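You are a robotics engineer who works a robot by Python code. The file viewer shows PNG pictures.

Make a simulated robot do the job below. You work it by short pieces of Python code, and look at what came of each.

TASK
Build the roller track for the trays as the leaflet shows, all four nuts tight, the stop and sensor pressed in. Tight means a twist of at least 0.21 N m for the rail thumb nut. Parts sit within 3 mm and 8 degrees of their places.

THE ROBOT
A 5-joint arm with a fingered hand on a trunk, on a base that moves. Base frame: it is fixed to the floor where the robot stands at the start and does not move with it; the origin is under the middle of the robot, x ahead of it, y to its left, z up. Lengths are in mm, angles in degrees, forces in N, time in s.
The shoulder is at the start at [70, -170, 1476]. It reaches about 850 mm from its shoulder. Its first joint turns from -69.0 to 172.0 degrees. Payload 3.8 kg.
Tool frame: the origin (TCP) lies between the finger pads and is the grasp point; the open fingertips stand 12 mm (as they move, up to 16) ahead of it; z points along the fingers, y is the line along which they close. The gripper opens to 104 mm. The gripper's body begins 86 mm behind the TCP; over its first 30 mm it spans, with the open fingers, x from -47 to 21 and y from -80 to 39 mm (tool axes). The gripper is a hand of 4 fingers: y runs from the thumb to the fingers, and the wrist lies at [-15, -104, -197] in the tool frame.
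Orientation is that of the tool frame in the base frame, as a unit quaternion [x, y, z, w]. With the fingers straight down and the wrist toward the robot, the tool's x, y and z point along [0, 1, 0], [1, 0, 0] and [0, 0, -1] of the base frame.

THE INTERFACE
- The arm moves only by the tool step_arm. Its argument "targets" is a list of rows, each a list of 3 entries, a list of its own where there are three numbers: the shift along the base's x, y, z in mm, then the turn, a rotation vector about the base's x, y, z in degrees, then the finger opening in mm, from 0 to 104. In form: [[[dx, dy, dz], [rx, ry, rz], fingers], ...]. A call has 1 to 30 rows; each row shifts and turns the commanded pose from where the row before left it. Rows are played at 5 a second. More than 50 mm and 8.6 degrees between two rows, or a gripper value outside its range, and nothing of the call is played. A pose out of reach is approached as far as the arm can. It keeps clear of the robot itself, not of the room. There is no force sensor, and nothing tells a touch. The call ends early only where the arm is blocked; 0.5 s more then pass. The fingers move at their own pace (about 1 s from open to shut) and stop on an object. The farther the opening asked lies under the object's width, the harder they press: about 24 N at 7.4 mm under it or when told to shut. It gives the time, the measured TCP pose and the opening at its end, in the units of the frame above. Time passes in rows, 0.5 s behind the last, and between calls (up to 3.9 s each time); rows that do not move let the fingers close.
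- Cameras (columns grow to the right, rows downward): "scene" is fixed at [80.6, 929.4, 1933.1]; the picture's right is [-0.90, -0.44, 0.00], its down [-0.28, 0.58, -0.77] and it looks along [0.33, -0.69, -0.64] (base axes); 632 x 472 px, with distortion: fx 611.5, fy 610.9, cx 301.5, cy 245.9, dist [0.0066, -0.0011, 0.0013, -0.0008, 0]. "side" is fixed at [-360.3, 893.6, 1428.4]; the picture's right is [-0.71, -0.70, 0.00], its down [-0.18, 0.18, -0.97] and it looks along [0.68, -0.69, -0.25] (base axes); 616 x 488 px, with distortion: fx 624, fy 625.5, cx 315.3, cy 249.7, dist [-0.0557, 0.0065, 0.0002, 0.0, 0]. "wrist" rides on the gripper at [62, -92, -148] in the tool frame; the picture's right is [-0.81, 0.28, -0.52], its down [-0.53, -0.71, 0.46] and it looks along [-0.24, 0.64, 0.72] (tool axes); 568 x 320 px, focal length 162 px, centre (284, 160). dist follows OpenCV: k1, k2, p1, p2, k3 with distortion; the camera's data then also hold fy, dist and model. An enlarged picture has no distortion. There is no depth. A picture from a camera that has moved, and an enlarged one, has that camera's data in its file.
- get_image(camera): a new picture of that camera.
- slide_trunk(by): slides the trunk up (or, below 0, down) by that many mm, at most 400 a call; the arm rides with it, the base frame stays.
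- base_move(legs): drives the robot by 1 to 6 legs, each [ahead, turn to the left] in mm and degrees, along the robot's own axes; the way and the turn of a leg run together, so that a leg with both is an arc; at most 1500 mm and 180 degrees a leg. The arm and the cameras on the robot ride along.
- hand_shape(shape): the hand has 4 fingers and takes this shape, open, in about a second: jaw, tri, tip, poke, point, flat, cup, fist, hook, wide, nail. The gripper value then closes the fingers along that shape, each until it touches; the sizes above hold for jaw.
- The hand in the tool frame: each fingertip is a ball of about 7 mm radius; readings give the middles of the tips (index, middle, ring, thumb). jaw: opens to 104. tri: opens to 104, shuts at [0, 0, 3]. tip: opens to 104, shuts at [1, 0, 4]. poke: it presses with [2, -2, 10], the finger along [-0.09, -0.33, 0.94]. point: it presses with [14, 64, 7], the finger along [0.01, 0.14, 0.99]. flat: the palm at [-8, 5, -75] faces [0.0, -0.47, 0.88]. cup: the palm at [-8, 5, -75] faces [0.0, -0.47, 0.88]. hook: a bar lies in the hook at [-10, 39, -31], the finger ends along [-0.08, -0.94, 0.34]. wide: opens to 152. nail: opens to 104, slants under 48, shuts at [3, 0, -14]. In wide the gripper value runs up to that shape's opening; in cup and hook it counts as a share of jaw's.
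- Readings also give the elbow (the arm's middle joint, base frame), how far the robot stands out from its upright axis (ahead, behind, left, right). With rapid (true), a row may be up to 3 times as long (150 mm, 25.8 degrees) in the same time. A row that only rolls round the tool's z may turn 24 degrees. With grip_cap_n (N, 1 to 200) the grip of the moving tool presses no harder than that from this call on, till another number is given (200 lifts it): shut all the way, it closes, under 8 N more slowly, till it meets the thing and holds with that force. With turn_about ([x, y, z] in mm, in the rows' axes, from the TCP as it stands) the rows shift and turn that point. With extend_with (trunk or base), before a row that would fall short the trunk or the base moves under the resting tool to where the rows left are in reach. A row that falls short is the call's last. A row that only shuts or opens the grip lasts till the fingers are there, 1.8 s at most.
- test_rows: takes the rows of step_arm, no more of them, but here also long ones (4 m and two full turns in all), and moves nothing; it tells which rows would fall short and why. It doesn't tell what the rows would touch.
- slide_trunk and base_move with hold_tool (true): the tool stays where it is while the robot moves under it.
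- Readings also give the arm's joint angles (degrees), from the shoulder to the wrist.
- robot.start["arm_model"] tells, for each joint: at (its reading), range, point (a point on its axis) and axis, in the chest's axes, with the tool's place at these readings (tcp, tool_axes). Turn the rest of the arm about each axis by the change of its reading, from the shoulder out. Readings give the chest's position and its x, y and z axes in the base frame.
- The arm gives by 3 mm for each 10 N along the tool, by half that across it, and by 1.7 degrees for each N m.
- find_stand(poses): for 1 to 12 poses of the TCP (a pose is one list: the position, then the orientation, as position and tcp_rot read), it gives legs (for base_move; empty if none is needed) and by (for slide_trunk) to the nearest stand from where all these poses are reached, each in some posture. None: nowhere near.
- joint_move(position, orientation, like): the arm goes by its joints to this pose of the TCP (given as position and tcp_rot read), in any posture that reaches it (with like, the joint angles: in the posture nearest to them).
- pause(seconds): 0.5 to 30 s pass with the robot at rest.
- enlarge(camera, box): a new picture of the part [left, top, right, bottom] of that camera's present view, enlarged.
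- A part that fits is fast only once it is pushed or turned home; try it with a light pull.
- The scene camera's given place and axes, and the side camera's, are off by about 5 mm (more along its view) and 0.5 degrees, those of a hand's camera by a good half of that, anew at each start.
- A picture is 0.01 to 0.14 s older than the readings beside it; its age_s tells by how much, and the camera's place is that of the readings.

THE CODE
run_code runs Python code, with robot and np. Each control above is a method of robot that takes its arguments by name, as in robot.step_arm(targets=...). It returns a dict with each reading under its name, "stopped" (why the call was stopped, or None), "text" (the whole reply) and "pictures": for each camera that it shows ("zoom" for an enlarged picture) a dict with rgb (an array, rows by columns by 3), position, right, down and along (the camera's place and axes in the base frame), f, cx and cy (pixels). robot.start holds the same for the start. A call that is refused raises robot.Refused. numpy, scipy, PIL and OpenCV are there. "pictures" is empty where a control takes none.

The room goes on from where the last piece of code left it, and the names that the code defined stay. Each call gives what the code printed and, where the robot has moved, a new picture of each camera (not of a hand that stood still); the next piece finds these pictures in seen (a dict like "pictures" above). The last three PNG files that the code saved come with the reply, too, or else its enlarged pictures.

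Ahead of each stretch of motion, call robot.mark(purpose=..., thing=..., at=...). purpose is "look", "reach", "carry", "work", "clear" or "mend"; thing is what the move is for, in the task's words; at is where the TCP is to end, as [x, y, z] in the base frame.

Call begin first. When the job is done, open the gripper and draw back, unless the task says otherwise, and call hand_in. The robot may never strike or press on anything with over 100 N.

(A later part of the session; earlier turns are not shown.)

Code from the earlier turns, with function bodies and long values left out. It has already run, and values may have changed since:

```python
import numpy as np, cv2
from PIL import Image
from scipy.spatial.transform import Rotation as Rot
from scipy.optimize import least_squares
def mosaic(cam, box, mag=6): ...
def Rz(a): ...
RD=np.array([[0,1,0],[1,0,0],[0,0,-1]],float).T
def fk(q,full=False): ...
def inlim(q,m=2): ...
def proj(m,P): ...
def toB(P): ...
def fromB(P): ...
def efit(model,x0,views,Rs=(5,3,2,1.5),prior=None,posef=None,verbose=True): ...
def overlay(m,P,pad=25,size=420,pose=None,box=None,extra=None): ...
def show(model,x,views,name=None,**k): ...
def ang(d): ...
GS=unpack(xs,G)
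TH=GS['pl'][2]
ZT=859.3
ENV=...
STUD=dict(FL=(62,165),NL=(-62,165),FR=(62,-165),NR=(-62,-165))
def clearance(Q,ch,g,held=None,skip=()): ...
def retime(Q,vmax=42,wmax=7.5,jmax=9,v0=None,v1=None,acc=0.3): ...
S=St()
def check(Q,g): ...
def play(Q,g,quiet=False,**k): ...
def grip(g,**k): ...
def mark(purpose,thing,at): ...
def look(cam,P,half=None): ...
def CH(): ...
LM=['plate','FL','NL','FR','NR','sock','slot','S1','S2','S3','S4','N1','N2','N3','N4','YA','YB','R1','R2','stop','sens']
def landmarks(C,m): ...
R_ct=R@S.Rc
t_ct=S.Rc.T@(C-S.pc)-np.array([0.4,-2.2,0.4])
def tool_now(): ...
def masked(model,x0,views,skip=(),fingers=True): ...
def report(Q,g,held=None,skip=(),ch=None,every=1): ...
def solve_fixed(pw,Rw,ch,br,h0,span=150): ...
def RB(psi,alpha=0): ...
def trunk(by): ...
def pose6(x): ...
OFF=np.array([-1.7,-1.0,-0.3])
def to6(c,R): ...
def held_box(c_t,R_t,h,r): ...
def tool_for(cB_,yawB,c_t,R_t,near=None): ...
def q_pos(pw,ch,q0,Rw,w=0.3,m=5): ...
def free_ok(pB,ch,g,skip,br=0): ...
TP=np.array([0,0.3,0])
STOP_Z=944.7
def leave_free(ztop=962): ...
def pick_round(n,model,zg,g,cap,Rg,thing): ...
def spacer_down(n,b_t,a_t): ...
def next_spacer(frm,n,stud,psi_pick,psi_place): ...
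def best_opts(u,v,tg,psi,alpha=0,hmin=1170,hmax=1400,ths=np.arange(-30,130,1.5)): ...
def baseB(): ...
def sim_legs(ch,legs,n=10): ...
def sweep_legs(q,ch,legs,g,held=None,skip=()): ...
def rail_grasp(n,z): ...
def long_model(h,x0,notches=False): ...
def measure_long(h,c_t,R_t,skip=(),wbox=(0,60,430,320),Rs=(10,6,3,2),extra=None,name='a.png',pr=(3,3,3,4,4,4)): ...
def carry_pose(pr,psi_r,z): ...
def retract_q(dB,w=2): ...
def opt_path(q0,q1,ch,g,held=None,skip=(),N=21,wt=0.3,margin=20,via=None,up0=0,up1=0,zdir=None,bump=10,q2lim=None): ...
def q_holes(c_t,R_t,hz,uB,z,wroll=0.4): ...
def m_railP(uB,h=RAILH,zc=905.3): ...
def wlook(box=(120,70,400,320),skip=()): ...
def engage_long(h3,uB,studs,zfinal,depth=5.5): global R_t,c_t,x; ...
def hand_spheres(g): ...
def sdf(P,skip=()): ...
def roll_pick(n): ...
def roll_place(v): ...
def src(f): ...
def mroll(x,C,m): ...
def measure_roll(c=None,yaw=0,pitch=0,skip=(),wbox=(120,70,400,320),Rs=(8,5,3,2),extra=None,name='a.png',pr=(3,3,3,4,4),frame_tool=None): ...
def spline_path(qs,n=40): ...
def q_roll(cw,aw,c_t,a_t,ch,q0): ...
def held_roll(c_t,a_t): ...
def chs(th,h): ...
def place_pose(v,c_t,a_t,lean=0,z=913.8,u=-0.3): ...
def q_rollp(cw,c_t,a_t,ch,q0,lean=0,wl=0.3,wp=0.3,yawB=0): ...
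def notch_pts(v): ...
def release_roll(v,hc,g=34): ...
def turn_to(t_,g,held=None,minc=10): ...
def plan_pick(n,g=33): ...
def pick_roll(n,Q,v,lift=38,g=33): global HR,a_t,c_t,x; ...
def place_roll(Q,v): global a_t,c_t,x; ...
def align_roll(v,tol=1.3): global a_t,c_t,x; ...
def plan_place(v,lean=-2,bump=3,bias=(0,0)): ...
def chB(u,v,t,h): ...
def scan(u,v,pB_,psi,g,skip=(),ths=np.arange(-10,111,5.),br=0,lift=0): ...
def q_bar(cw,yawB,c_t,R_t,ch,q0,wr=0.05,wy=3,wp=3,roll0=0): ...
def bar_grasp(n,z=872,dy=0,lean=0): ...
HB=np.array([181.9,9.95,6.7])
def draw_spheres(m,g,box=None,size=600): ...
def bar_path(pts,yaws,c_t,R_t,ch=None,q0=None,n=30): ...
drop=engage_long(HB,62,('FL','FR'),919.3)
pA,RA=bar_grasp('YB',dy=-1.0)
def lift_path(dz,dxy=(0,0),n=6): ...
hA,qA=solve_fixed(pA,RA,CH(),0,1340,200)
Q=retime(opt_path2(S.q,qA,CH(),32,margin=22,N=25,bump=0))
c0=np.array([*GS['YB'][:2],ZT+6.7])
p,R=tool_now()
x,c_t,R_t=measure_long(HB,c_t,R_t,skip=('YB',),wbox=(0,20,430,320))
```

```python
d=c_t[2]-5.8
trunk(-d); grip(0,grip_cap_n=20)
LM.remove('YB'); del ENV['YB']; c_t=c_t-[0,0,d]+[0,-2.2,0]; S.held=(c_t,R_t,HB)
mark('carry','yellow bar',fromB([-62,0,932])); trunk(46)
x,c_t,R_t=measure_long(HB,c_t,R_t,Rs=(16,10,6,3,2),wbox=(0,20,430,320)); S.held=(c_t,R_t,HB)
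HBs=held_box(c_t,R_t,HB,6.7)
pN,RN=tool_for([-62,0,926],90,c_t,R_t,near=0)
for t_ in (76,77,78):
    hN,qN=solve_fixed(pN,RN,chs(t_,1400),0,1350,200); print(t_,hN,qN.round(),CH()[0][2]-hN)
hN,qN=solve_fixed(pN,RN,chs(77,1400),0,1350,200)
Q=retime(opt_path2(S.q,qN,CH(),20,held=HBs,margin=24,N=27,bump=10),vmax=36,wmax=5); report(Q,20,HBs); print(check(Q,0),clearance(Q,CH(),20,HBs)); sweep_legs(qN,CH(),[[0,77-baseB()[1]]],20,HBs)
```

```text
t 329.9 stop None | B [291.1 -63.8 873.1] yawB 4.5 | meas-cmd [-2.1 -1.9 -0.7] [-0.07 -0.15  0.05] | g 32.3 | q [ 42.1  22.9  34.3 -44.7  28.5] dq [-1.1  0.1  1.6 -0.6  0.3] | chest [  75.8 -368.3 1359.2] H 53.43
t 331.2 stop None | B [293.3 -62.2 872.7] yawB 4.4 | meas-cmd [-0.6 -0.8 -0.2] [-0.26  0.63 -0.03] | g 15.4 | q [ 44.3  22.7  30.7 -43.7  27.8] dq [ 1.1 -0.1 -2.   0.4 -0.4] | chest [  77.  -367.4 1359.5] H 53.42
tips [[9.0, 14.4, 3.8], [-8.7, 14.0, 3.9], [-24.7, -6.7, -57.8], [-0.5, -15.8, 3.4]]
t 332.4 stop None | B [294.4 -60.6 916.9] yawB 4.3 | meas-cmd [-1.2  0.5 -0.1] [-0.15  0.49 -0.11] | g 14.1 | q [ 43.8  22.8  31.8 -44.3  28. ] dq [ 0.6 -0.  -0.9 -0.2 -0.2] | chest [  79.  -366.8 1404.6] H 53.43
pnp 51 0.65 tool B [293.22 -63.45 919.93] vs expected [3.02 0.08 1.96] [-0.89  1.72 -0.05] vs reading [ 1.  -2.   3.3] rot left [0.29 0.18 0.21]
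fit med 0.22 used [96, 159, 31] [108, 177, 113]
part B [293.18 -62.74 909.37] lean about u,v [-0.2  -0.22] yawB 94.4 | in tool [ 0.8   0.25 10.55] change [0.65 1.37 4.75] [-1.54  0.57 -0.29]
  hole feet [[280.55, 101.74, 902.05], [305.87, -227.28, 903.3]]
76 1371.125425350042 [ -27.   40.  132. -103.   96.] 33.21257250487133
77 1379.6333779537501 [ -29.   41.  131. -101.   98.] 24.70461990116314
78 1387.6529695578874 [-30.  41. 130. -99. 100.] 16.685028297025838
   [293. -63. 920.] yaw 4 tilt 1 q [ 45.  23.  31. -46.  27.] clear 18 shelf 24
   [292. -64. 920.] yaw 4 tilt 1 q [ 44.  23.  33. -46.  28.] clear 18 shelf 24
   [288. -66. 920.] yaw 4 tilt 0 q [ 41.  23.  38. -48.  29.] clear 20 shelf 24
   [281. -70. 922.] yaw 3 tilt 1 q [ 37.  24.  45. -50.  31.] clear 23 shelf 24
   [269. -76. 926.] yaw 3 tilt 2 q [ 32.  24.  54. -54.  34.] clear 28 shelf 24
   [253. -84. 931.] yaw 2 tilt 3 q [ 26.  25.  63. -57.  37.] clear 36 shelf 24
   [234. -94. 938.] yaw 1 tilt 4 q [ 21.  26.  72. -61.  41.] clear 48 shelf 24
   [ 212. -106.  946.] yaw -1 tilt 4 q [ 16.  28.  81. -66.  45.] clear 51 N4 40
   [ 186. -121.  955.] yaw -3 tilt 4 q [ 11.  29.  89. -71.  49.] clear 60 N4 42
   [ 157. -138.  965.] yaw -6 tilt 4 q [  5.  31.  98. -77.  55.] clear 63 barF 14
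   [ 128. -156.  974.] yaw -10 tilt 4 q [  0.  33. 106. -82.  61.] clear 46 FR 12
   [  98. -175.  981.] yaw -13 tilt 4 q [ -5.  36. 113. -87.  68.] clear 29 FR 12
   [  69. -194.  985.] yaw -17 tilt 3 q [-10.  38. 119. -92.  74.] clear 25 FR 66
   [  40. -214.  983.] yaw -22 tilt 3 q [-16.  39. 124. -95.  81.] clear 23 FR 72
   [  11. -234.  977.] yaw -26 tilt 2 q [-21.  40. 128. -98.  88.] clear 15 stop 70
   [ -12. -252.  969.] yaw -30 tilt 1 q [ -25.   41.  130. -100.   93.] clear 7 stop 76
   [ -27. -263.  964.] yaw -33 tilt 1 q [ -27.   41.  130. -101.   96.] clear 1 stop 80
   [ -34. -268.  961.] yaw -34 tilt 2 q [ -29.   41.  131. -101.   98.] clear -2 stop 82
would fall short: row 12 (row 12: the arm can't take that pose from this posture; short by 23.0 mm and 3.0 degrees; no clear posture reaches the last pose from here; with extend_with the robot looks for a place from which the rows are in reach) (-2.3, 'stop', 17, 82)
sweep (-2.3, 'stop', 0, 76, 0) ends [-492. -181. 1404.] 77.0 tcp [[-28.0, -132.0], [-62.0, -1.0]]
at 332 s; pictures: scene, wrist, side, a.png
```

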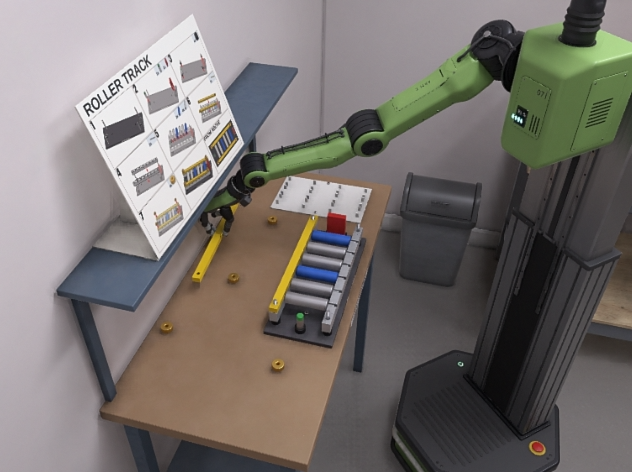

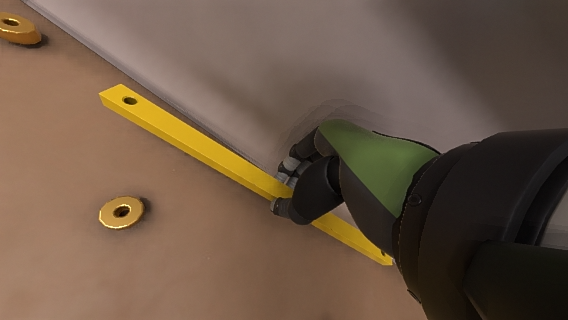

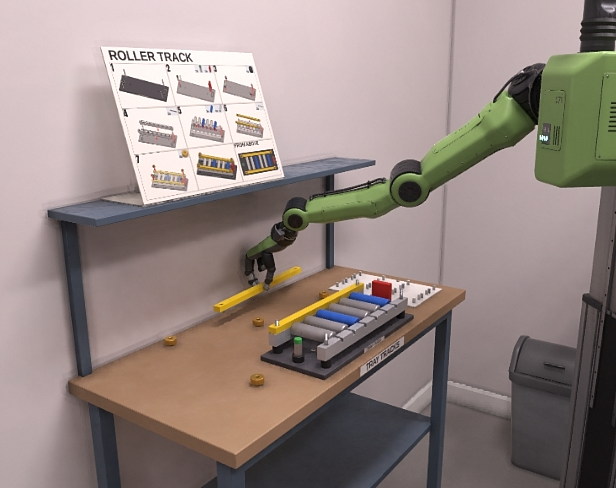

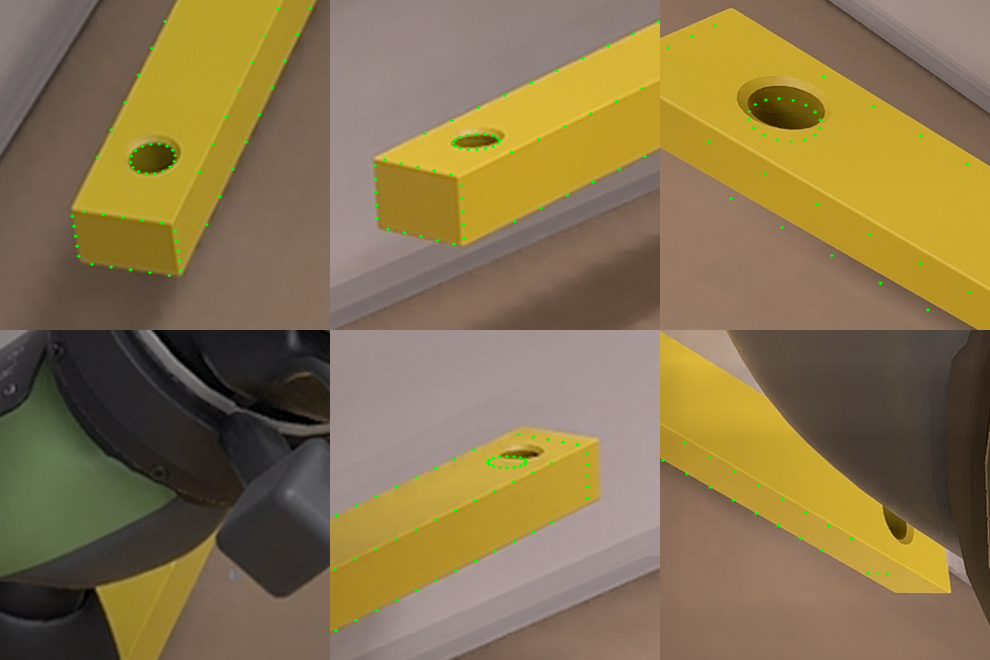

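```python
S.q=S.log[-1]['q'].copy(); p,R=fk(S.q); Rc=Rz(S.H); S.che=(S.p+OFF-Rc@p,Rc); S.pn,S.Rn=tool_now(); print(CH()[0],toB(S.pn))
def in_hand_long(h,c_t,R_t,wbox=(0,20,430,320),Rs=(16,10,6,3,2)):
    m=mosaic('wrist',list(wbox)); m['pose']=(S.pn+S.Rn@t_ct,R_ct@S.Rn.T); m['rs']=1.5
    x0=to6(S.pn+S.Rn@c_t,S.Rn@R_t); mm=masked(long_model(h,x0),x0,[m],()); x=efit(mm,x0,[m],Rs=Rs,prior=lambda x:(x-x0)/np.array((3,3,3,4,4,4)))
    c,R=pose6(x); print('part B',toB(c).round(2),x[3:].round(2),'in tool',(S.Rn.T@(c-S.pn)).round(2)); show(mm,x,[m],'a.png',size=900,pad=30)
    return S.Rn.T@(c-S.pn),S.Rn.T@R
c_t=np.array([0.15,-1.2,5.8]); R_t=RB(0).T@Rz(TH+90)
c_t,R_t=in_hand_long(HB,c_t,R_t); S.held=(c_t,R_t,HB); HBs=held_box(c_t,R_t,HB,6.7)
pN,RN=tool_for([-62,0,926],90,c_t,R_t,near=0)
for t_ in (75,76,77,78):
    hN,qN=solve_fixed(pN,RN,chs(t_,1400),0,1350,200); print(t_,hN,qN.round(),CH()[0][2]-hN)
```

```text
[  75.82329191 -367.34883916 1403.73674665] [292.54017484 -61.3314326  916.6       ]
fit med 0.11 used [113] [113]
part B [291.04 -61.58 911.25] [ -0.38  -0.2  103.75] in tool [-0.16 -1.56  5.34]
75 1339.437878337796 [ -26.   42.  136. -106.   95.] 64.29886831441263
76 1348.0680727963277 [ -28.   43.  135. -104.   98.] 55.668673855881025
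77 1356.1510405411425 [ -30.   44.  134. -102.  100.] 47.5857061110662
78 1363.748375974316 [ -31.   44.  133. -101.  102.] 39.98837067789259
at 332 s; pictures: a.png
```

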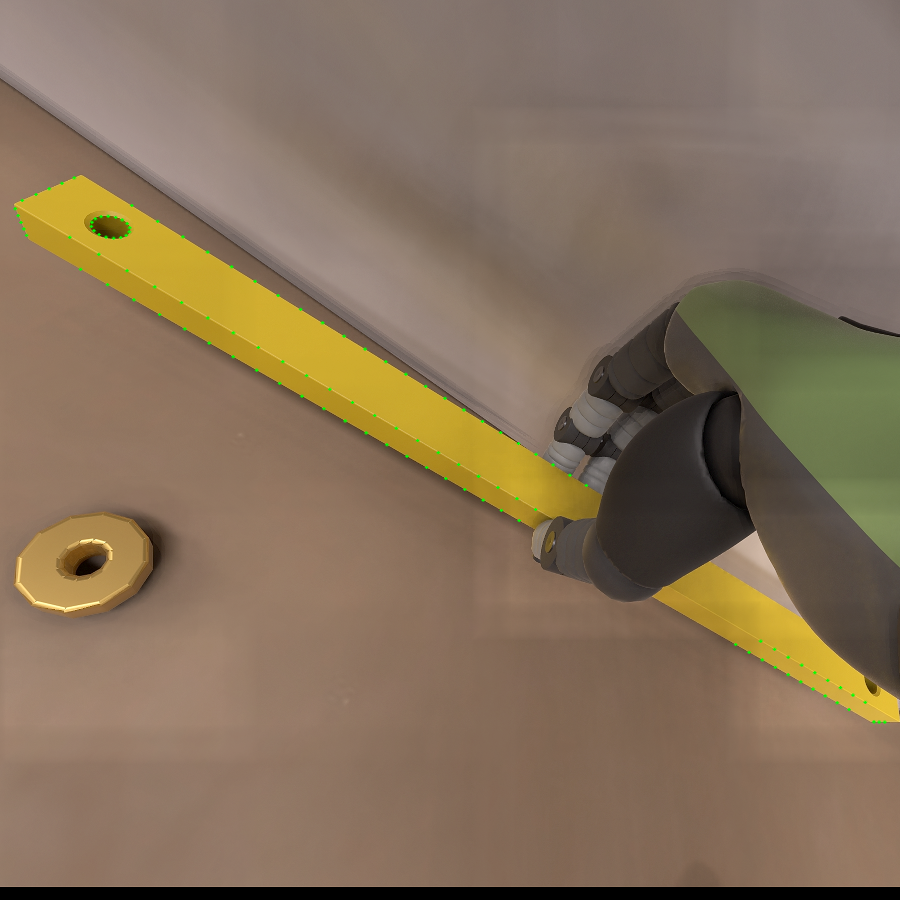

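```python
hN,qN=solve_fixed(pN,RN,chs(76,1400),0,1350,200)
Q=retime(opt_path2(S.q,qN,CH(),20,held=HBs,margin=26,N=27,bump=10),vmax=36,wmax=5); report(Q,20,HBs); print(check(Q,0),clearance(Q,CH(),20,HBs)); sweep_legs(qN,CH(),[[0,76-baseB()[1]]],20,HBs)
```

```text
[293. -61. 917.] yaw 4 tilt 1 q [ 43.  23.  33. -44.  28.] clear 22 wall 9
   [291. -62. 917.] yaw 4 tilt 1 q [ 42.  23.  35. -45.  29.] clear 23 wall 9
   [287. -65. 919.] yaw 4 tilt 1 q [ 40.  23.  39. -47.  30.] clear 25 shelf 24
   [280. -69. 922.] yaw 3 tilt 2 q [ 36.  24.  46. -50.  32.] clear 26 shelf 24
   [268. -75. 927.] yaw 3 tilt 3 q [ 31.  24.  55. -53.  35.] clear 30 shelf 24
   [252. -83. 933.] yaw 2 tilt 4 q [ 26.  25.  63. -57.  37.] clear 37 shelf 24
   [234. -93. 940.] yaw 0 tilt 4 q [ 21.  26.  72. -62.  41.] clear 48 shelf 24
   [ 211. -106.  947.] yaw -1 tilt 4 q [ 16.  28.  81. -67.  45.] clear 59 N4 40
   [ 185. -122.  955.] yaw -4 tilt 4 q [ 11.  29.  89. -72.  49.] clear 67 N4 44
   [ 157. -140.  963.] yaw -7 tilt 3 q [  6.  31.  97. -78.  55.] clear 63 barF 14
   [ 129. -158.  971.] yaw -11 tilt 3 q [  1.  33. 105. -83.  61.] clear 45 FR 13
   [ 101. -177.  977.] yaw -14 tilt 3 q [ -4.  35. 112. -88.  67.] clear 27 FR 12
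   [  73. -195.  981.] yaw -18 tilt 2 q [ -9.  37. 118. -92.  73.] clear 26 FR 66
   [  44. -213.  984.] yaw -22 tilt 2 q [-14.  39. 123. -96.  80.] clear 27 FR 72
   [  15. -232.  985.] yaw -26 tilt 2 q [-20.  41. 128. -99.  87.] clear 27 stop 70
   [  -9. -247.  986.] yaw -29 tilt 1 q [ -24.   42.  132. -102.   92.] clear 28 stop 74
   [ -24. -256.  987.] yaw -31 tilt 1 q [ -27.   43.  134. -103.   96.] clear 28 stop 78
   [ -31. -261.  987.] yaw -32 tilt 1 q [ -28.   43.  135. -104.   98.] clear 29 stop 80
every row is in reach (21.6, 'wall', 0, 9)
sweep (28.7, 'stop', 0, 74, 0) ends [-494. -181. 1404.] 76.0 tcp [[-27.0, -128.0], [-60.0, 0.0]]
at 332 s; pictures: scene, wrist, side
```

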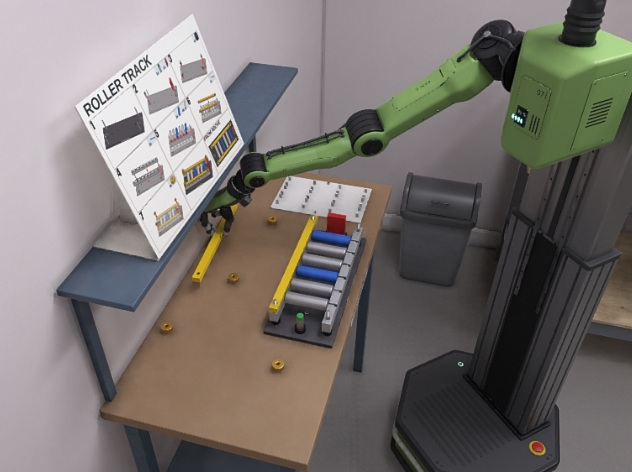

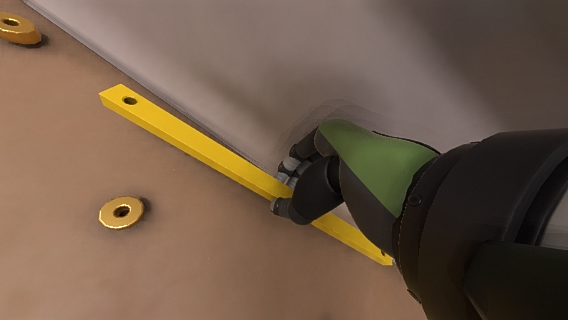

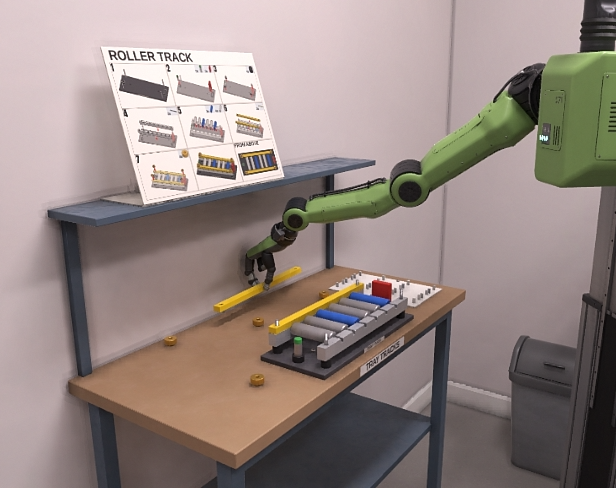

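```python
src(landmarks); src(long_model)
play(Q,0); turn_to(76,20,HBs)
x,c_t,R_t=measure_long(HB,c_t,R_t,Rs=(16,10,6,3,2)); S.held=(c_t,R_t,HB); print(S.tips)
```

```text
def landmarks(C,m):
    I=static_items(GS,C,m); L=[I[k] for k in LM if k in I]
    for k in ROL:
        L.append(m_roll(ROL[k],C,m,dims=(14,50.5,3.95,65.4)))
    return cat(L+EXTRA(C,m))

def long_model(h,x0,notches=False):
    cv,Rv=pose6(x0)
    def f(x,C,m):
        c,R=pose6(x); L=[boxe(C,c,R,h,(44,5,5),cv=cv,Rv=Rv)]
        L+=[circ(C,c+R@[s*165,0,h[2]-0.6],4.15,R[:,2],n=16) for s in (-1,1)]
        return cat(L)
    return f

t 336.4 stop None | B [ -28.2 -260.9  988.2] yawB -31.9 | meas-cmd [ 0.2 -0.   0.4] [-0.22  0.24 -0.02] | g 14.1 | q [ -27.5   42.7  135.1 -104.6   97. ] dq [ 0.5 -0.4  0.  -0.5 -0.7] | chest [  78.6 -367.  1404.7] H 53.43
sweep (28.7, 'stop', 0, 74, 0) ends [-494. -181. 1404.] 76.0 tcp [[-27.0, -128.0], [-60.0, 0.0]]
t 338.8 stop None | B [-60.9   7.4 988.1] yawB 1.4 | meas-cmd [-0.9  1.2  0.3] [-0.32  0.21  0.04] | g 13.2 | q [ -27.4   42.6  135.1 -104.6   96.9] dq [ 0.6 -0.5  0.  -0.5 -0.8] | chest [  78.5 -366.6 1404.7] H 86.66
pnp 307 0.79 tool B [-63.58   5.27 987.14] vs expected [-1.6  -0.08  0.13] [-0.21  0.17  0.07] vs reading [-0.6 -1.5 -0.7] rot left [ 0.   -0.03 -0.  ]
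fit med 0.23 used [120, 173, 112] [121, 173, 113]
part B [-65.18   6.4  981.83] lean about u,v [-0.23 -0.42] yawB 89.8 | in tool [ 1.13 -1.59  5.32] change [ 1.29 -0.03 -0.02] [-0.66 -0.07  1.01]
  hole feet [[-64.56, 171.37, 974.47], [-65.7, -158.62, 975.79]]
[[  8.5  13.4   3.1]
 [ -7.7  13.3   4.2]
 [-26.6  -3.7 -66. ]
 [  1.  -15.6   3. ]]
at 339 s; pictures: scene, wrist, side, a.png
```

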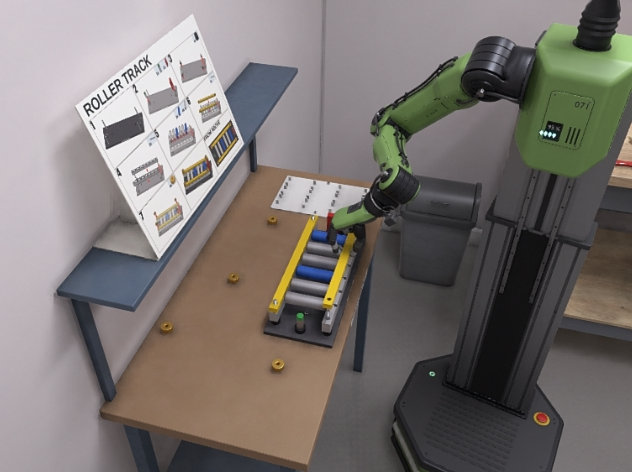

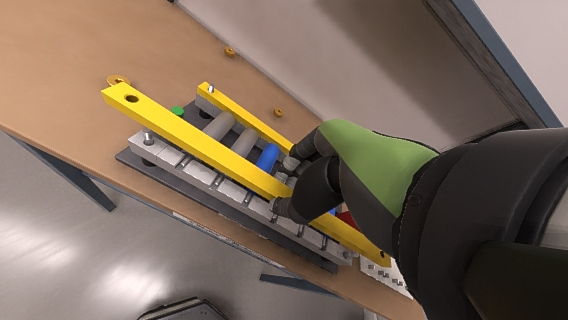

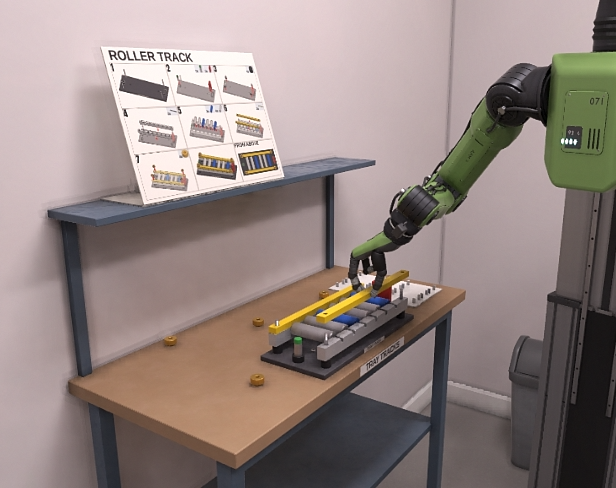

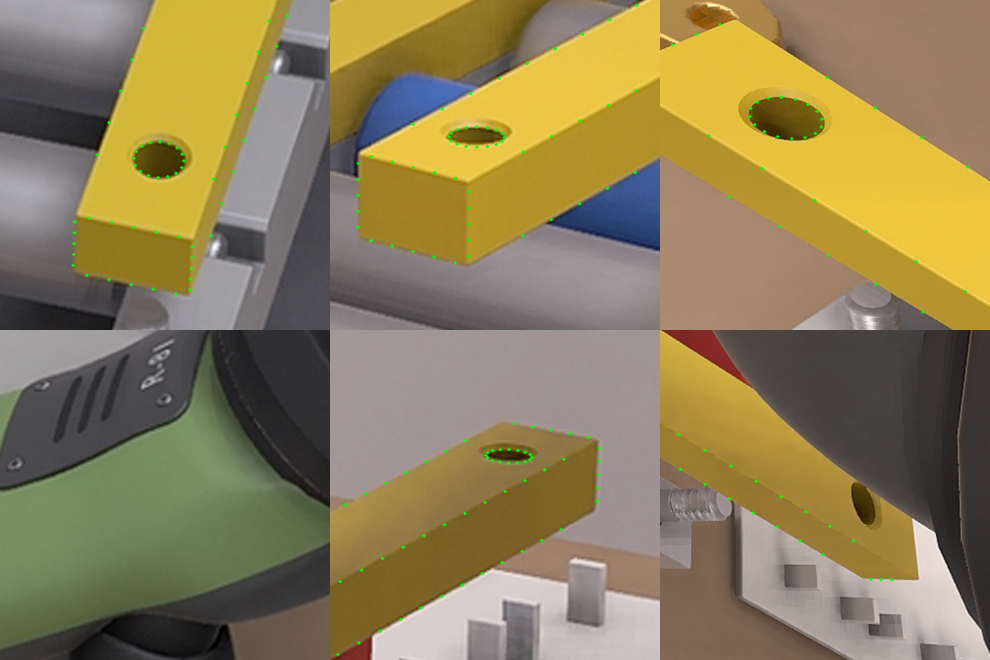

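```python
for z in (STOP_Z+30,STOP_Z+18,STOP_Z+5,STOP_Z-5.5,921):
    q=q_holes(c_t,R_t,HB[2],-62,z); print(z,q.round(1))
```

```text
left [-0.01  0.   -0.02 -0.01  0.   -0.01 -0.43]
974.7 [ -29.9   44.5  135.5 -102.9   99.3]
left [-0.    0.   -0.   -0.    0.   -0.   -0.05]
962.7 [ -30.1   43.4  133.5 -100.6   98.9]
left [ 0.01 -0.    0.02  0.01 -0.    0.01  0.35]
949.7 [-30.2  42.3 131.2 -98.1  98.4]
left [ 0.01 -0.    0.03  0.02 -0.    0.02  0.66]
939.2 [-30.2  41.4 129.4 -96.1  97.9]
left [ 0.02 -0.    0.06  0.03 -0.    0.04  1.2 ]
921 [-30.1  39.7 126.1 -92.8  97. ]
at 339 s; pictures: none, as the robot has not moved
```

```python
qa=q_holes(c_t,R_t,HB[2],-62,STOP_Z+17); qb=q_holes(c_t,R_t,HB[2],-62,STOP_Z+6)
play(retime(np.array([S.q,qa,qb]),vmax=10),0)
x,c_t,R_t=measure_long(HB,c_t,R_t,name=None); S.held=(c_t,R_t,HB)
drop=engage_long(HB,-62,('NL','NR'),919.3); S.held=(c_t,R_t,HB); print(drop)
```

```text
left [-0.    0.   -0.   -0.    0.   -0.   -0.02]
left [ 0.01 -0.    0.02  0.01 -0.    0.01  0.32]
t 340.4 stop None | B [-58.6  -2.2 963.9] yawB 1.4 | meas-cmd [ 0.  -1.5  1. ] [ 0.07 -0.07 -0.15] | g 13.3 | q [-30.   42.4 131.5 -98.6  98.5] dq [ 0.2  0.   0.1 -0.3  0. ] | chest [  78.6 -366.8 1404.7] H 86.66
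pnp 274 0.82 tool B [-59.51  -2.   962.62] vs expected [ 0.67 -0.85 -0.09] [ 0.14 -0.08 -0.13] vs reading [ 0.8  1.  -1. ] rot left [ 0.   -0.03 -0.  ]
fit med 0.2 used [117, 173, 116] [118, 174, 116]
part B [-61.13  -0.72 957.16] lean about u,v [0.09 0.6 ] yawB 89.83 | in tool [ 1.24 -1.49  5.5 ] change [0.11 0.11 0.18] [-0.11 -0.04  0.04]
  hole feet [[-60.71, 164.29, 950.72], [-61.68, -165.71, 950.21]]
left [ 0.01 -0.    0.02  0.01 -0.    0.01  0.41]
left [ 0.01 -0.    0.03  0.02 -0.    0.02  0.62]
t 341.8 stop None | B [-57.7  -1.6 949.8] yawB 1.6 | meas-cmd [ 0.9 -0.9 -1.8] [-0.15  0.09 -0.  ] | g 13.3 | q [-29.7  41.  129.4 -96.6  97.3] dq [ 0.5 -0.4 -0.1 -0.5 -0.6] | chest [  78.5 -366.8 1404.7] H 86.66
pnp 253 0.79 tool B [-60.27  -0.67 951.15] vs expected [-0.18  0.6  -0.26] [-0.1  -0.02  0.09] vs reading [-1.   1.5  1.6] rot left [ 0.01 -0.05 -0.  ]
fit med 0.22 used [117, 173, 116] [117, 174, 116]
part B [-61.97   0.25 945.75] lean about u,v [-0.19  1.82] yawB 89.87 | in tool [ 0.91 -1.48  5.47] change [-0.33  0.01 -0.04] [ 0.22 -0.09  0.22]
  hole feet [[-61.83, 165.23, 938.48], [-62.53, -164.77, 939.62]]
19.750462769210344
at 342 s; pictures: scene, wrist, side, a.png
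```

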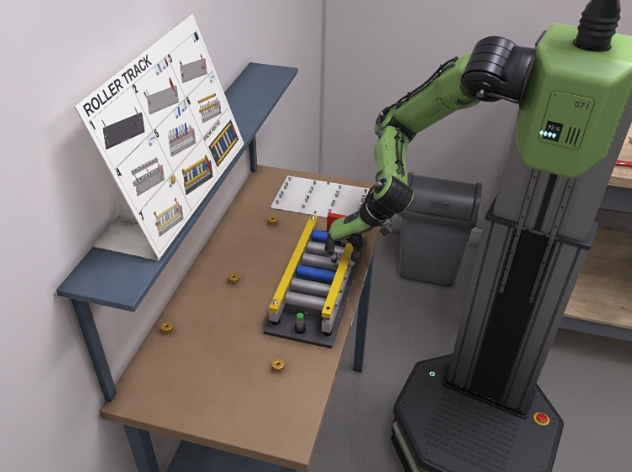

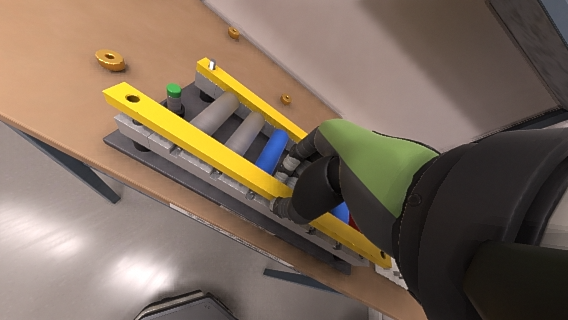

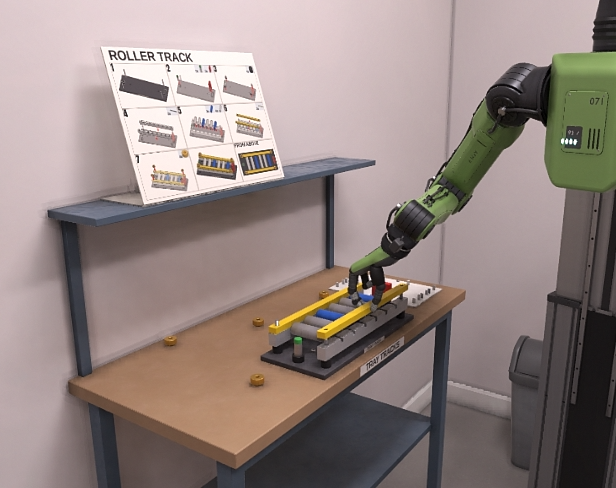

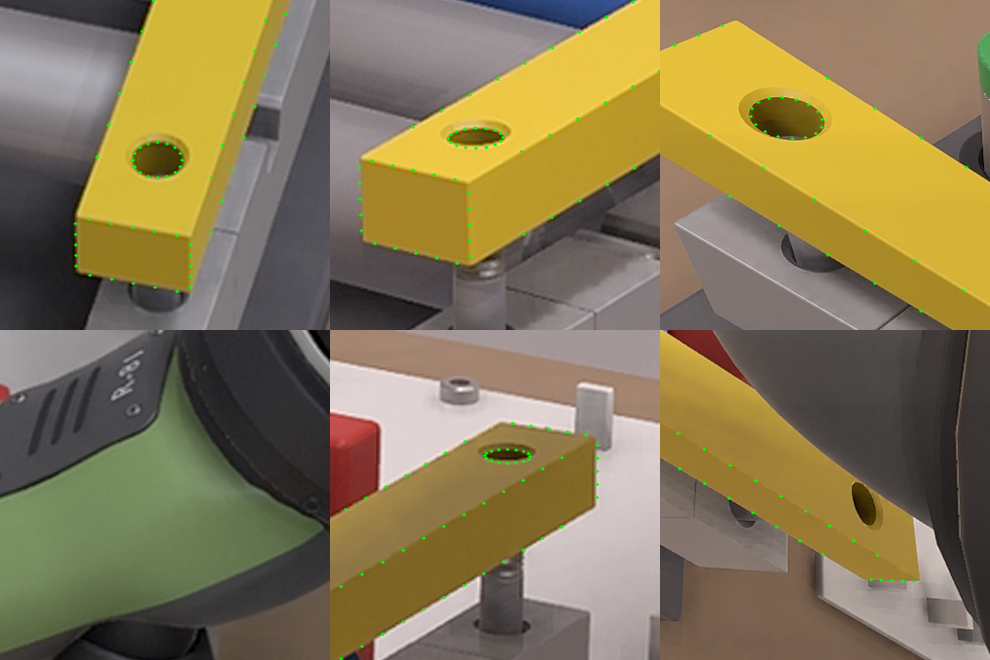

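```python
trunk(-(drop-1.8))
x,c_t,R_t=measure_long(HB,c_t,R_t,skip=('NL','NR','railN')); S.held=(c_t,R_t,HB)
ENV['barN']=(np.array([-62,0,926.]),np.array([10,182,6.8]),0,0)
mz=look('side',[[*GS['N1'],ZT+8]]); mz2=look('scene',[[*GS['N1'],ZT+8]])
def crop(m,P,half,size=600):
    return overlay(m,np.array([P])+1000,box=(proj(m,np.array(P)),half),size=size)
Image.fromarray(np.hstack([crop(mz,[*GS['N1'],ZT+8],70),crop(mz2,[*GS['N1'],ZT+8],70)])).save('b.png')
```

```text
t 342.7 stop None | B [-57.6  -0.1 934.5] yawB 1.7 | meas-cmd [0.9 0.5 2.6] [-0.13 -0.02 -0.02] | g 13.1 | q [-29.6  41.  129.4 -96.7  97.2] dq [ 0.5 -0.2  0.  -0.5 -0.4] | chest [  78.5 -367.3 1385.2] H 86.66
pnp 242 0.79 tool B [-60.32  -0.38 933.37] vs expected [-0.04  0.29  0.17] [-0.04 -0.05  0.  ] vs reading [-1.   0.3 -0.8] rot left [-0.01  0.06  0.  ]
fit med 0.21 used [114, 173, 111] [115, 174, 116]
part B [-62.11   0.35 928.05] lean about u,v [-0.18  1.8 ] yawB 90.02 | in tool [ 0.72 -1.59  5.38] change [-0.19 -0.12 -0.09] [ 0.08  0.07 -0.15]
  hole feet [[-62.37, 165.33, 920.84], [-62.26, -164.67, 921.87]]
at 343 s; pictures: scene, wrist, side, a.png, b.png
```

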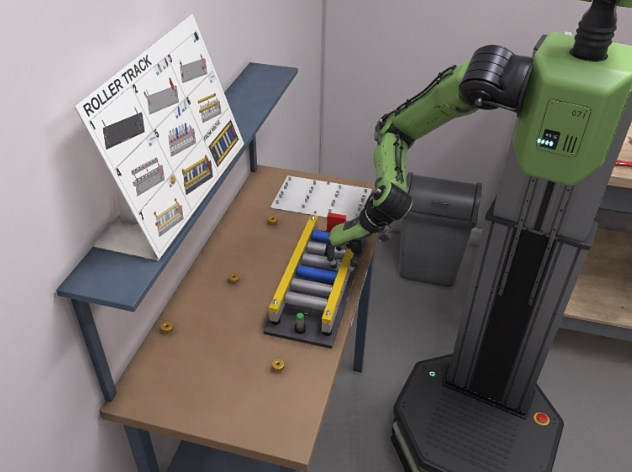

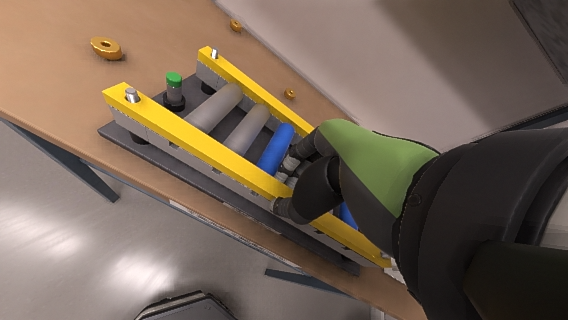

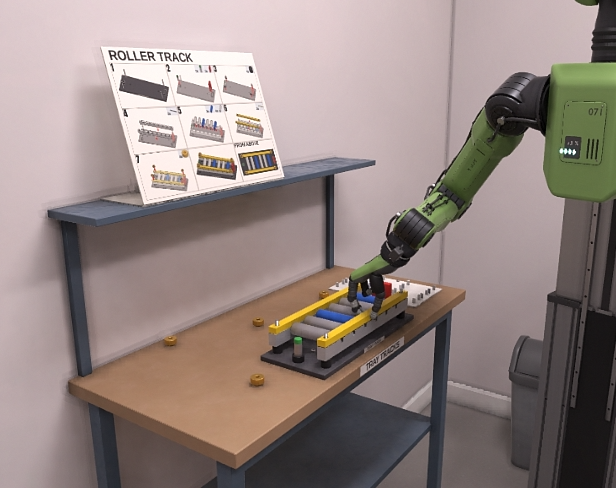

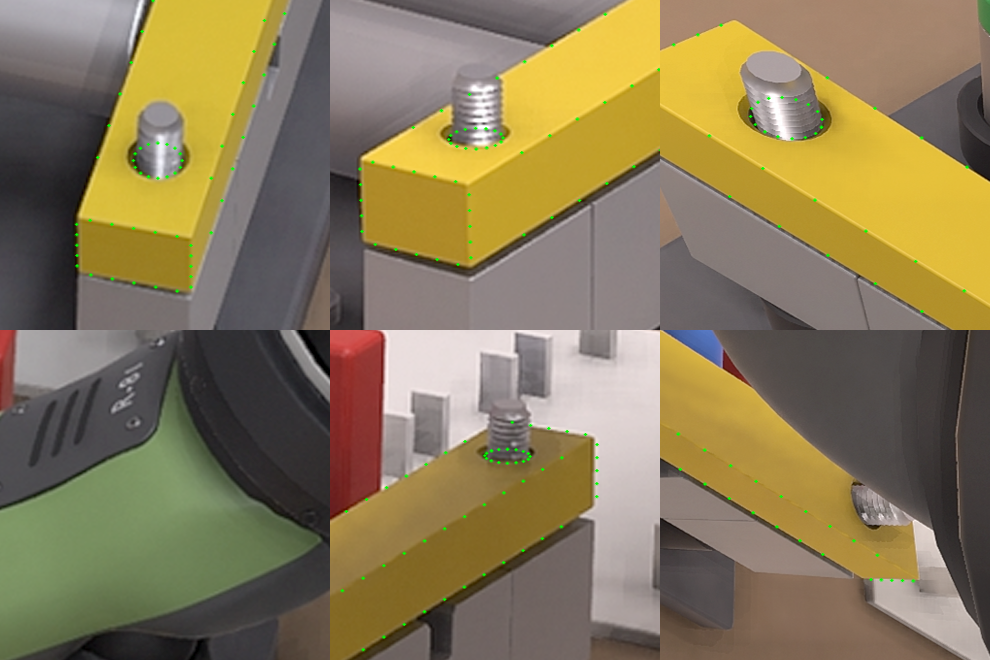

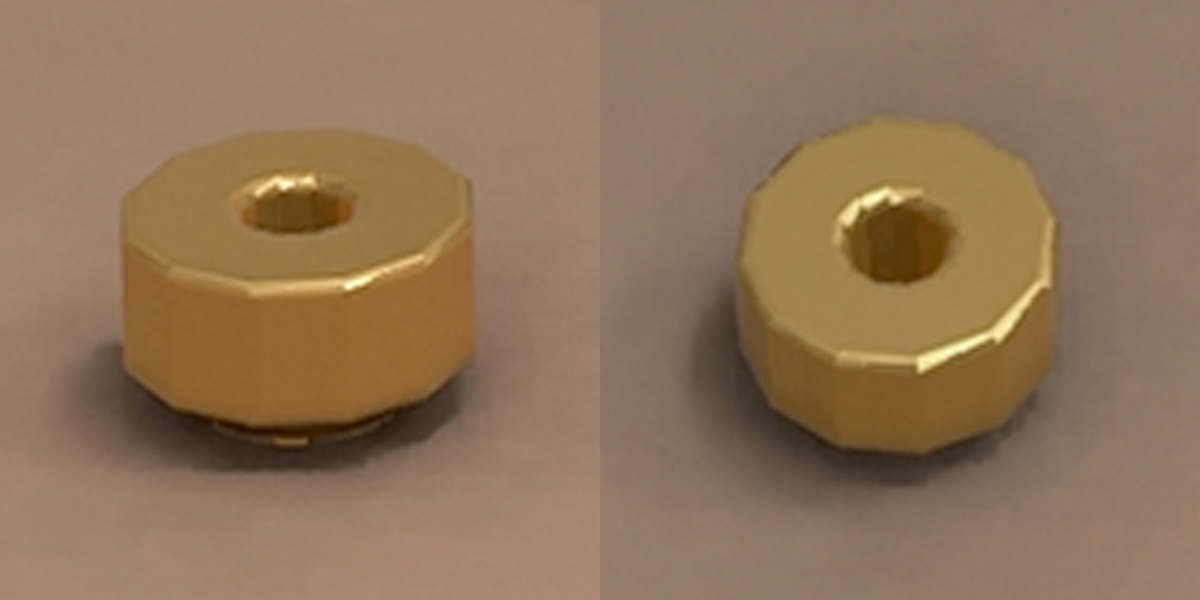

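```python
TN=np.array([0,-1.0,4.0])   # middle between the fingertips
def twist_of(R):
    """yaw (world) and tilt vector (tool axes, deg) of a tool-down orientation"""
    M=R@RD.T; psi=np.degrees(np.arctan2(M[1,0]-M[0,1],M[0,0]+M[1,1])); T=(Rz(psi)@RD).T@R
    return psi,np.degrees(Rot.from_matrix(T).as_rotvec())[:2]
def q_turn(pw,psiB,ch,q0,tp=TN,t0=(0,0),wx=1.0,wy=1.0):
    def e(q):
        p,R=fk(q); p=ch[0]+ch[1]@p; R=ch[1]@R; ps,t=twist_of(R)
        return np.r_[p+R@tp-pw,(ps-TH-psiB+180)%360-180,t-t0]
    s=least_squares(lambda q:e(q)*[5,5,5,5,wx,wy],q0); r=e(s.x); return s.x,r
def stroke_table(ch,pB_,psis,tp=TN,verbose=True,g=38):
    th=ang(ch[1][:,0])-TH; k0=np.abs(np.array(psis)-(th-70)).argmin(); out={}
    for rng in (range(k0,len(psis)),range(k0,-1,-1)):
        q=np.array([-20,40,115,-85,90.])
        for k in rng:
            q,r=q_turn(fromB(pB_),psis[k],ch,q,tp); out[k]=(q,r)
    if verbose:
        for k in sorted(out): q,r=out[k]; print('  psi',psis[k],'q',q.round(),'tilt',r[4:].round(1),'ok' if inlim(q,3) and np.abs(r[:4]).max()<.3 else 'X',clearance(q[None],ch,g,None,tuple(STUD)+('barF','barN')))
    return [out[k] for k in sorted(out)]
print(RD,TP)
u,v=baseB()[0]
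print('NL'); _=stroke_table(chB(u,v,96,1445),[-62,165,946],np.arange(-40,131,10.))
```

```text
[[ 0.  1.  0.]
 [ 1.  0.  0.]
 [ 0.  0. -1.]] [0.  0.3 0. ]
NL
  psi -40.0 q [  -2.   33.   92. -119.  129.] tilt [-5.7  1.8] X (18.8, 'rP120', 0, 6)
  psi -30.0 q [  -6.   34.   97. -114.  123.] tilt [-4.2  0.9] X (19.9, 'rP120', 0, 6)
  psi -20.0 q [ -10.   36.  101. -109.  117.] tilt [-3.2  0.4] ok (21.8, 'rP120', 0, 6)
  psi -10.0 q [ -14.   38.  104. -103.  111.] tilt [-2.7  0.2] ok (22.8, 'railN', 0, 12)
  psi 0.0 q [-18.  40. 107. -97. 106.] tilt [-2.5  0. ] ok (23.1, 'railN', 0, 12)
  psi 10.0 q [-22.  42. 109. -90. 102.] tilt [-2.6 -0.1] ok (22.9, 'railN', 0, 12)
  psi 20.0 q [-27.  45. 111. -82.  98.] tilt [-2.9 -0.1] ok (22.2, 'railN', 0, 12)
  psi 30.0 q [-31.  49. 112. -74.  95.] tilt [-3.3 -0. ] ok (21.3, 'railN', 0, 12)
  psi 40.0 q [-36.  53. 112. -64.  94.] tilt [-3.4  0.2] ok (20.3, 'railN', 0, 12)
  psi 50.0 q [-41.  59. 111. -54.  93.] tilt [-3.   0.5] ok (19.6, 'railN', 0, 12)
  psi 60.0 q [-45.  64. 110. -44.  91.] tilt [-2.1  0.5] ok (19.4, 'railN', 0, 12)
  psi 70.0 q [-49.  69. 108. -34.  89.] tilt [-1.   0.3] ok (19.8, 'railN', 0, 12)
  psi 80.0 q [-51.  72. 105. -25.  85.] tilt [ 0. -0.] ok (20.2, 'railN', 0, 12)
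  psi 90.0 q [-53.  75. 102. -16.  80.] tilt [ 0.4 -0. ] ok (19.6, 'rP120', 0, 12)
  psi 100.0 q [-53.  76.  99.  -6.  73.] tilt [-0.6 -0.2] ok (18.0, 'rP120', 0, 12)
  psi 110.0 q [-53.  75.  96.   2.  63.] tilt [-2.8 -2. ] ok (17.1, 'rP120', 0, 12)
  psi 120.0 q [-52.  74.  94.   8.  52.] tilt [-4.8 -6.2] ok (17.4, 'rP120', 0, 12)
  psi 130.0 q [-52.  74.  93.  11.  41.] tilt [ -5.1 -12.2] X (18.8, 'rP120', 0, 12)
at 343 s; pictures: none, as the robot has not moved
```

```python
def best_stance(u,v,st,ths,hs,tol=2.6,z=946):
    res=[]
    for t in ths:
        for h in hs:
            psis=np.arange(t-135,t+36,7.5); o=stroke_table(chB(u,v,t,h),[*st,z],psis,verbose=False)
            ok=np.array([inlim(q,4) and np.abs(r[:4]).max()<.3 and np.linalg.norm(r[4:])<tol for q,r in o]); best=(0,0,0); i=0
            while i<len(ok):
                if ok[i]:
                    j=i
                    while j+1<len(ok) and ok[j+1]: j+=1
                    if j-i>best[0]: best=(j-i,i,j)
                    i=j+1
                else: i+=1
            res.append((best[0]*7.5,t,h,psis[best[1]],psis[best[2]],max(o[k][0][1] for k in range(best[1],best[2]+1)).round()))
    res.sort(key=lambda r:-r[0]); return res[:6]
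import time; t0=time.time()
print('NL',best_stance(u,v,(-62,165),(90,93,96,99,102),(1390,1405,1420,1435,1450)),time.time()-t0)
for t in (77,85,96):
    for h in (1385,1425): print(t,h,[(p_,q.round().tolist(),round(c)) for p_,q,m_,c in free_ok([19,285,873],chB(u,v,t,h),38,('N1','bench'))])
```

```text
NL [(52.5, 90, 1435, np.float64(-22.5), np.float64(30.0), np.float64(42.0)), (52.5, 93, 1450, np.float64(-19.5), np.float64(33.0), np.float64(45.0)), (37.5, 90, 1420, np.float64(-15.0), np.float64(22.5), np.float64(41.0)), (37.5, 93, 1420, np.float64(70.5), np.float64(108.0), np.float64(86.0)), (37.5, 93, 1435, np.float64(-19.5), np.float64(18.0), np.float64(42.0)), (37.5, 96, 1450, np.float64(58.5), np.float64(96.0), np.float64(73.0))] 15.348086595535278
77 1385 [(np.float64(37.0), [19.0, 21.0, 70.0, -60.0, 38.0], 57)]
77 1425 [(np.float64(40.0), [20.0, 20.0, 61.0, -51.0, 35.0], 56)]
85 1385 [(np.float64(28.0), [12.0, 30.0, 74.0, -66.0, 56.0], 61)]
85 1425 [(np.float64(34.0), [13.0, 28.0, 66.0, -55.0, 51.0], 58)]
96 1385 [(np.float64(-5.0), [10.0, 37.0, 69.0, -84.0, 93.0], 65)]
96 1425 [(np.float64(10.0), [6.0, 36.0, 66.0, -69.0, 83.0], 69)]
at 343 s; pictures: none, as the robot has not moved
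```

```python
np.set_printoptions(linewidth=220)
def tilt_rows(u,v,st,t,h,z=946):
    psis=np.arange(t-126,t+25,10.); o=stroke_table(chB(u,v,t,h),[*st,z],psis,verbose=False)
    print(f'th{t} h{h} psi {psis[0]:.0f}..',' '.join((f'{r[4]:+.1f}/{r[5]:+.1f}' if inlim(q,3) and np.abs(r[:4]).max()<.3 else 'X') for q,r in o))
for t in (93,96,99,102):
    for h in (1420,1450,1480): tilt_rows(u,v,(-62,165),t,h)
```

```text
th93 h1420 psi -33.. X X -1.4/+0.0 -1.6/-0.1 -2.1/-0.2 -3.0/-0.4 -4.0/-0.5 -4.8/-0.3 -5.2/+0.4 -4.4/+1.2 -2.6/+1.2 -0.7/+0.4 +1.1/-0.5 +2.1/-0.2 +0.4/+0.2 -2.1/-2.7
th93 h1450 psi -33.. X +0.0/-0.0 +0.5/-0.0 +0.5/+0.0 +0.1/+0.0 -0.7/-0.1 -1.6/-0.2 -2.7/-0.3 -3.6/-0.3 -4.3/-0.1 -4.8/+0.1 -5.3/-0.0 -6.2/-0.8 -7.8/-2.7 -9.7/-6.3 X
th93 h1480 psi -33.. +0.6/-0.1 +1.8/-0.3 +2.4/-0.2 +2.5/+0.0 +2.2/+0.1 +1.5/+0.2 +0.5/+0.1 -0.7/-0.1 -2.1/-0.4 -3.6/-0.6 -5.2/-0.9 -7.0/-1.7 -9.1/-3.4 -11.4/-6.7 X X
th96 h1420 psi -30.. X X -4.5/+0.2 -4.4/-0.0 -4.7/-0.2 -5.1/-0.2 -5.3/+0.1 -4.9/+0.8 -3.2/+1.4 -0.3/+0.3 +2.0/-3.1 +3.9/-7.0 +5.9/-10.6 X X X
th96 h1450 psi -30.. X -2.9/+0.4 -2.3/+0.2 -2.1/+0.0 -2.2/-0.0 -2.5/-0.1 -2.9/-0.1 -3.1/+0.1 -2.9/+0.3 -2.3/+0.4 -1.5/+0.3 -0.9/+0.1 -1.0/-0.0 -2.3/-0.7 -4.4/-3.1 -6.1/-7.8
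th96 h1480 psi -30.. -2.1/+0.5 -0.9/+0.2 -0.2/+0.0 +0.1/-0.0 +0.1/+0.0 -0.2/-0.0 -0.7/-0.0 -1.3/-0.1 -1.9/-0.1 -2.5/-0.1 -3.3/-0.2 -4.4/-0.6 -6.1/-1.8 -8.3/-4.5 -10.2/-9.2 X
th99 h1420 psi -27.. X X -7.4/+0.6 -7.1/+0.3 -6.9/+0.3 -6.6/+0.6 -5.6/+1.4 -3.0/+2.0 +0.3/-1.0 +1.5/-6.3 +3.3/-11.1 +5.6/-15.2 X X X X
th99 h1450 psi -27.. X -5.7/+0.9 -4.9/+0.5 -4.5/+0.3 -4.2/+0.2 -3.9/+0.3 -3.5/+0.5 -2.5/+0.6 -1.0/+0.4 +0.8/-0.4 +2.7/-1.3 +4.5/-1.7 +5.8/-0.8 +4.4/+1.9 +1.0/+1.0 -1.5/-3.0
th99 h1480 psi -27.. -4.8/+1.3 -3.5/+0.7 -2.6/+0.3 -2.0/+0.2 -1.7/+0.1 -1.5/+0.1 -1.4/+0.1 -1.2/+0.1 -0.9/+0.1 -0.6/+0.1 -0.5/+0.0 -1.0/-0.1 -2.4/-0.6 -4.5/-2.5 -6.7/-6.4 X
th102 h1420 psi -24.. X -10.9/+1.8 -10.1/+1.3 -9.4/+1.1 -8.6/+1.3 -7.2/+2.1 -3.7/+3.1 X X X X X X X X X
th102 h1450 psi -24.. -9.6/+2.5 -8.3/+1.7 -7.3/+1.2 -6.5/+0.9 -5.7/+0.9 -4.6/+1.0 -3.0/+1.0 -0.8/+0.4 +1.7/-1.2 +4.1/-3.5 +6.5/-6.0 +8.9/-8.3 X X X X
th102 h1480 psi -24.. -7.3/+2.1 -5.9/+1.3 -4.8/+0.8 -3.9/+0.6 -3.1/+0.4 -2.3/+0.4 -1.4/+0.3 -0.3/+0.1 +0.9/-0.2 +2.0/-0.5 +2.8/-0.4 +3.0/-0.0 +1.8/+0.5 -0.6/-0.4 -3.2/-3.6 -4.6/-8.9
at 343 s; pictures: none, as the robot has not moved
```

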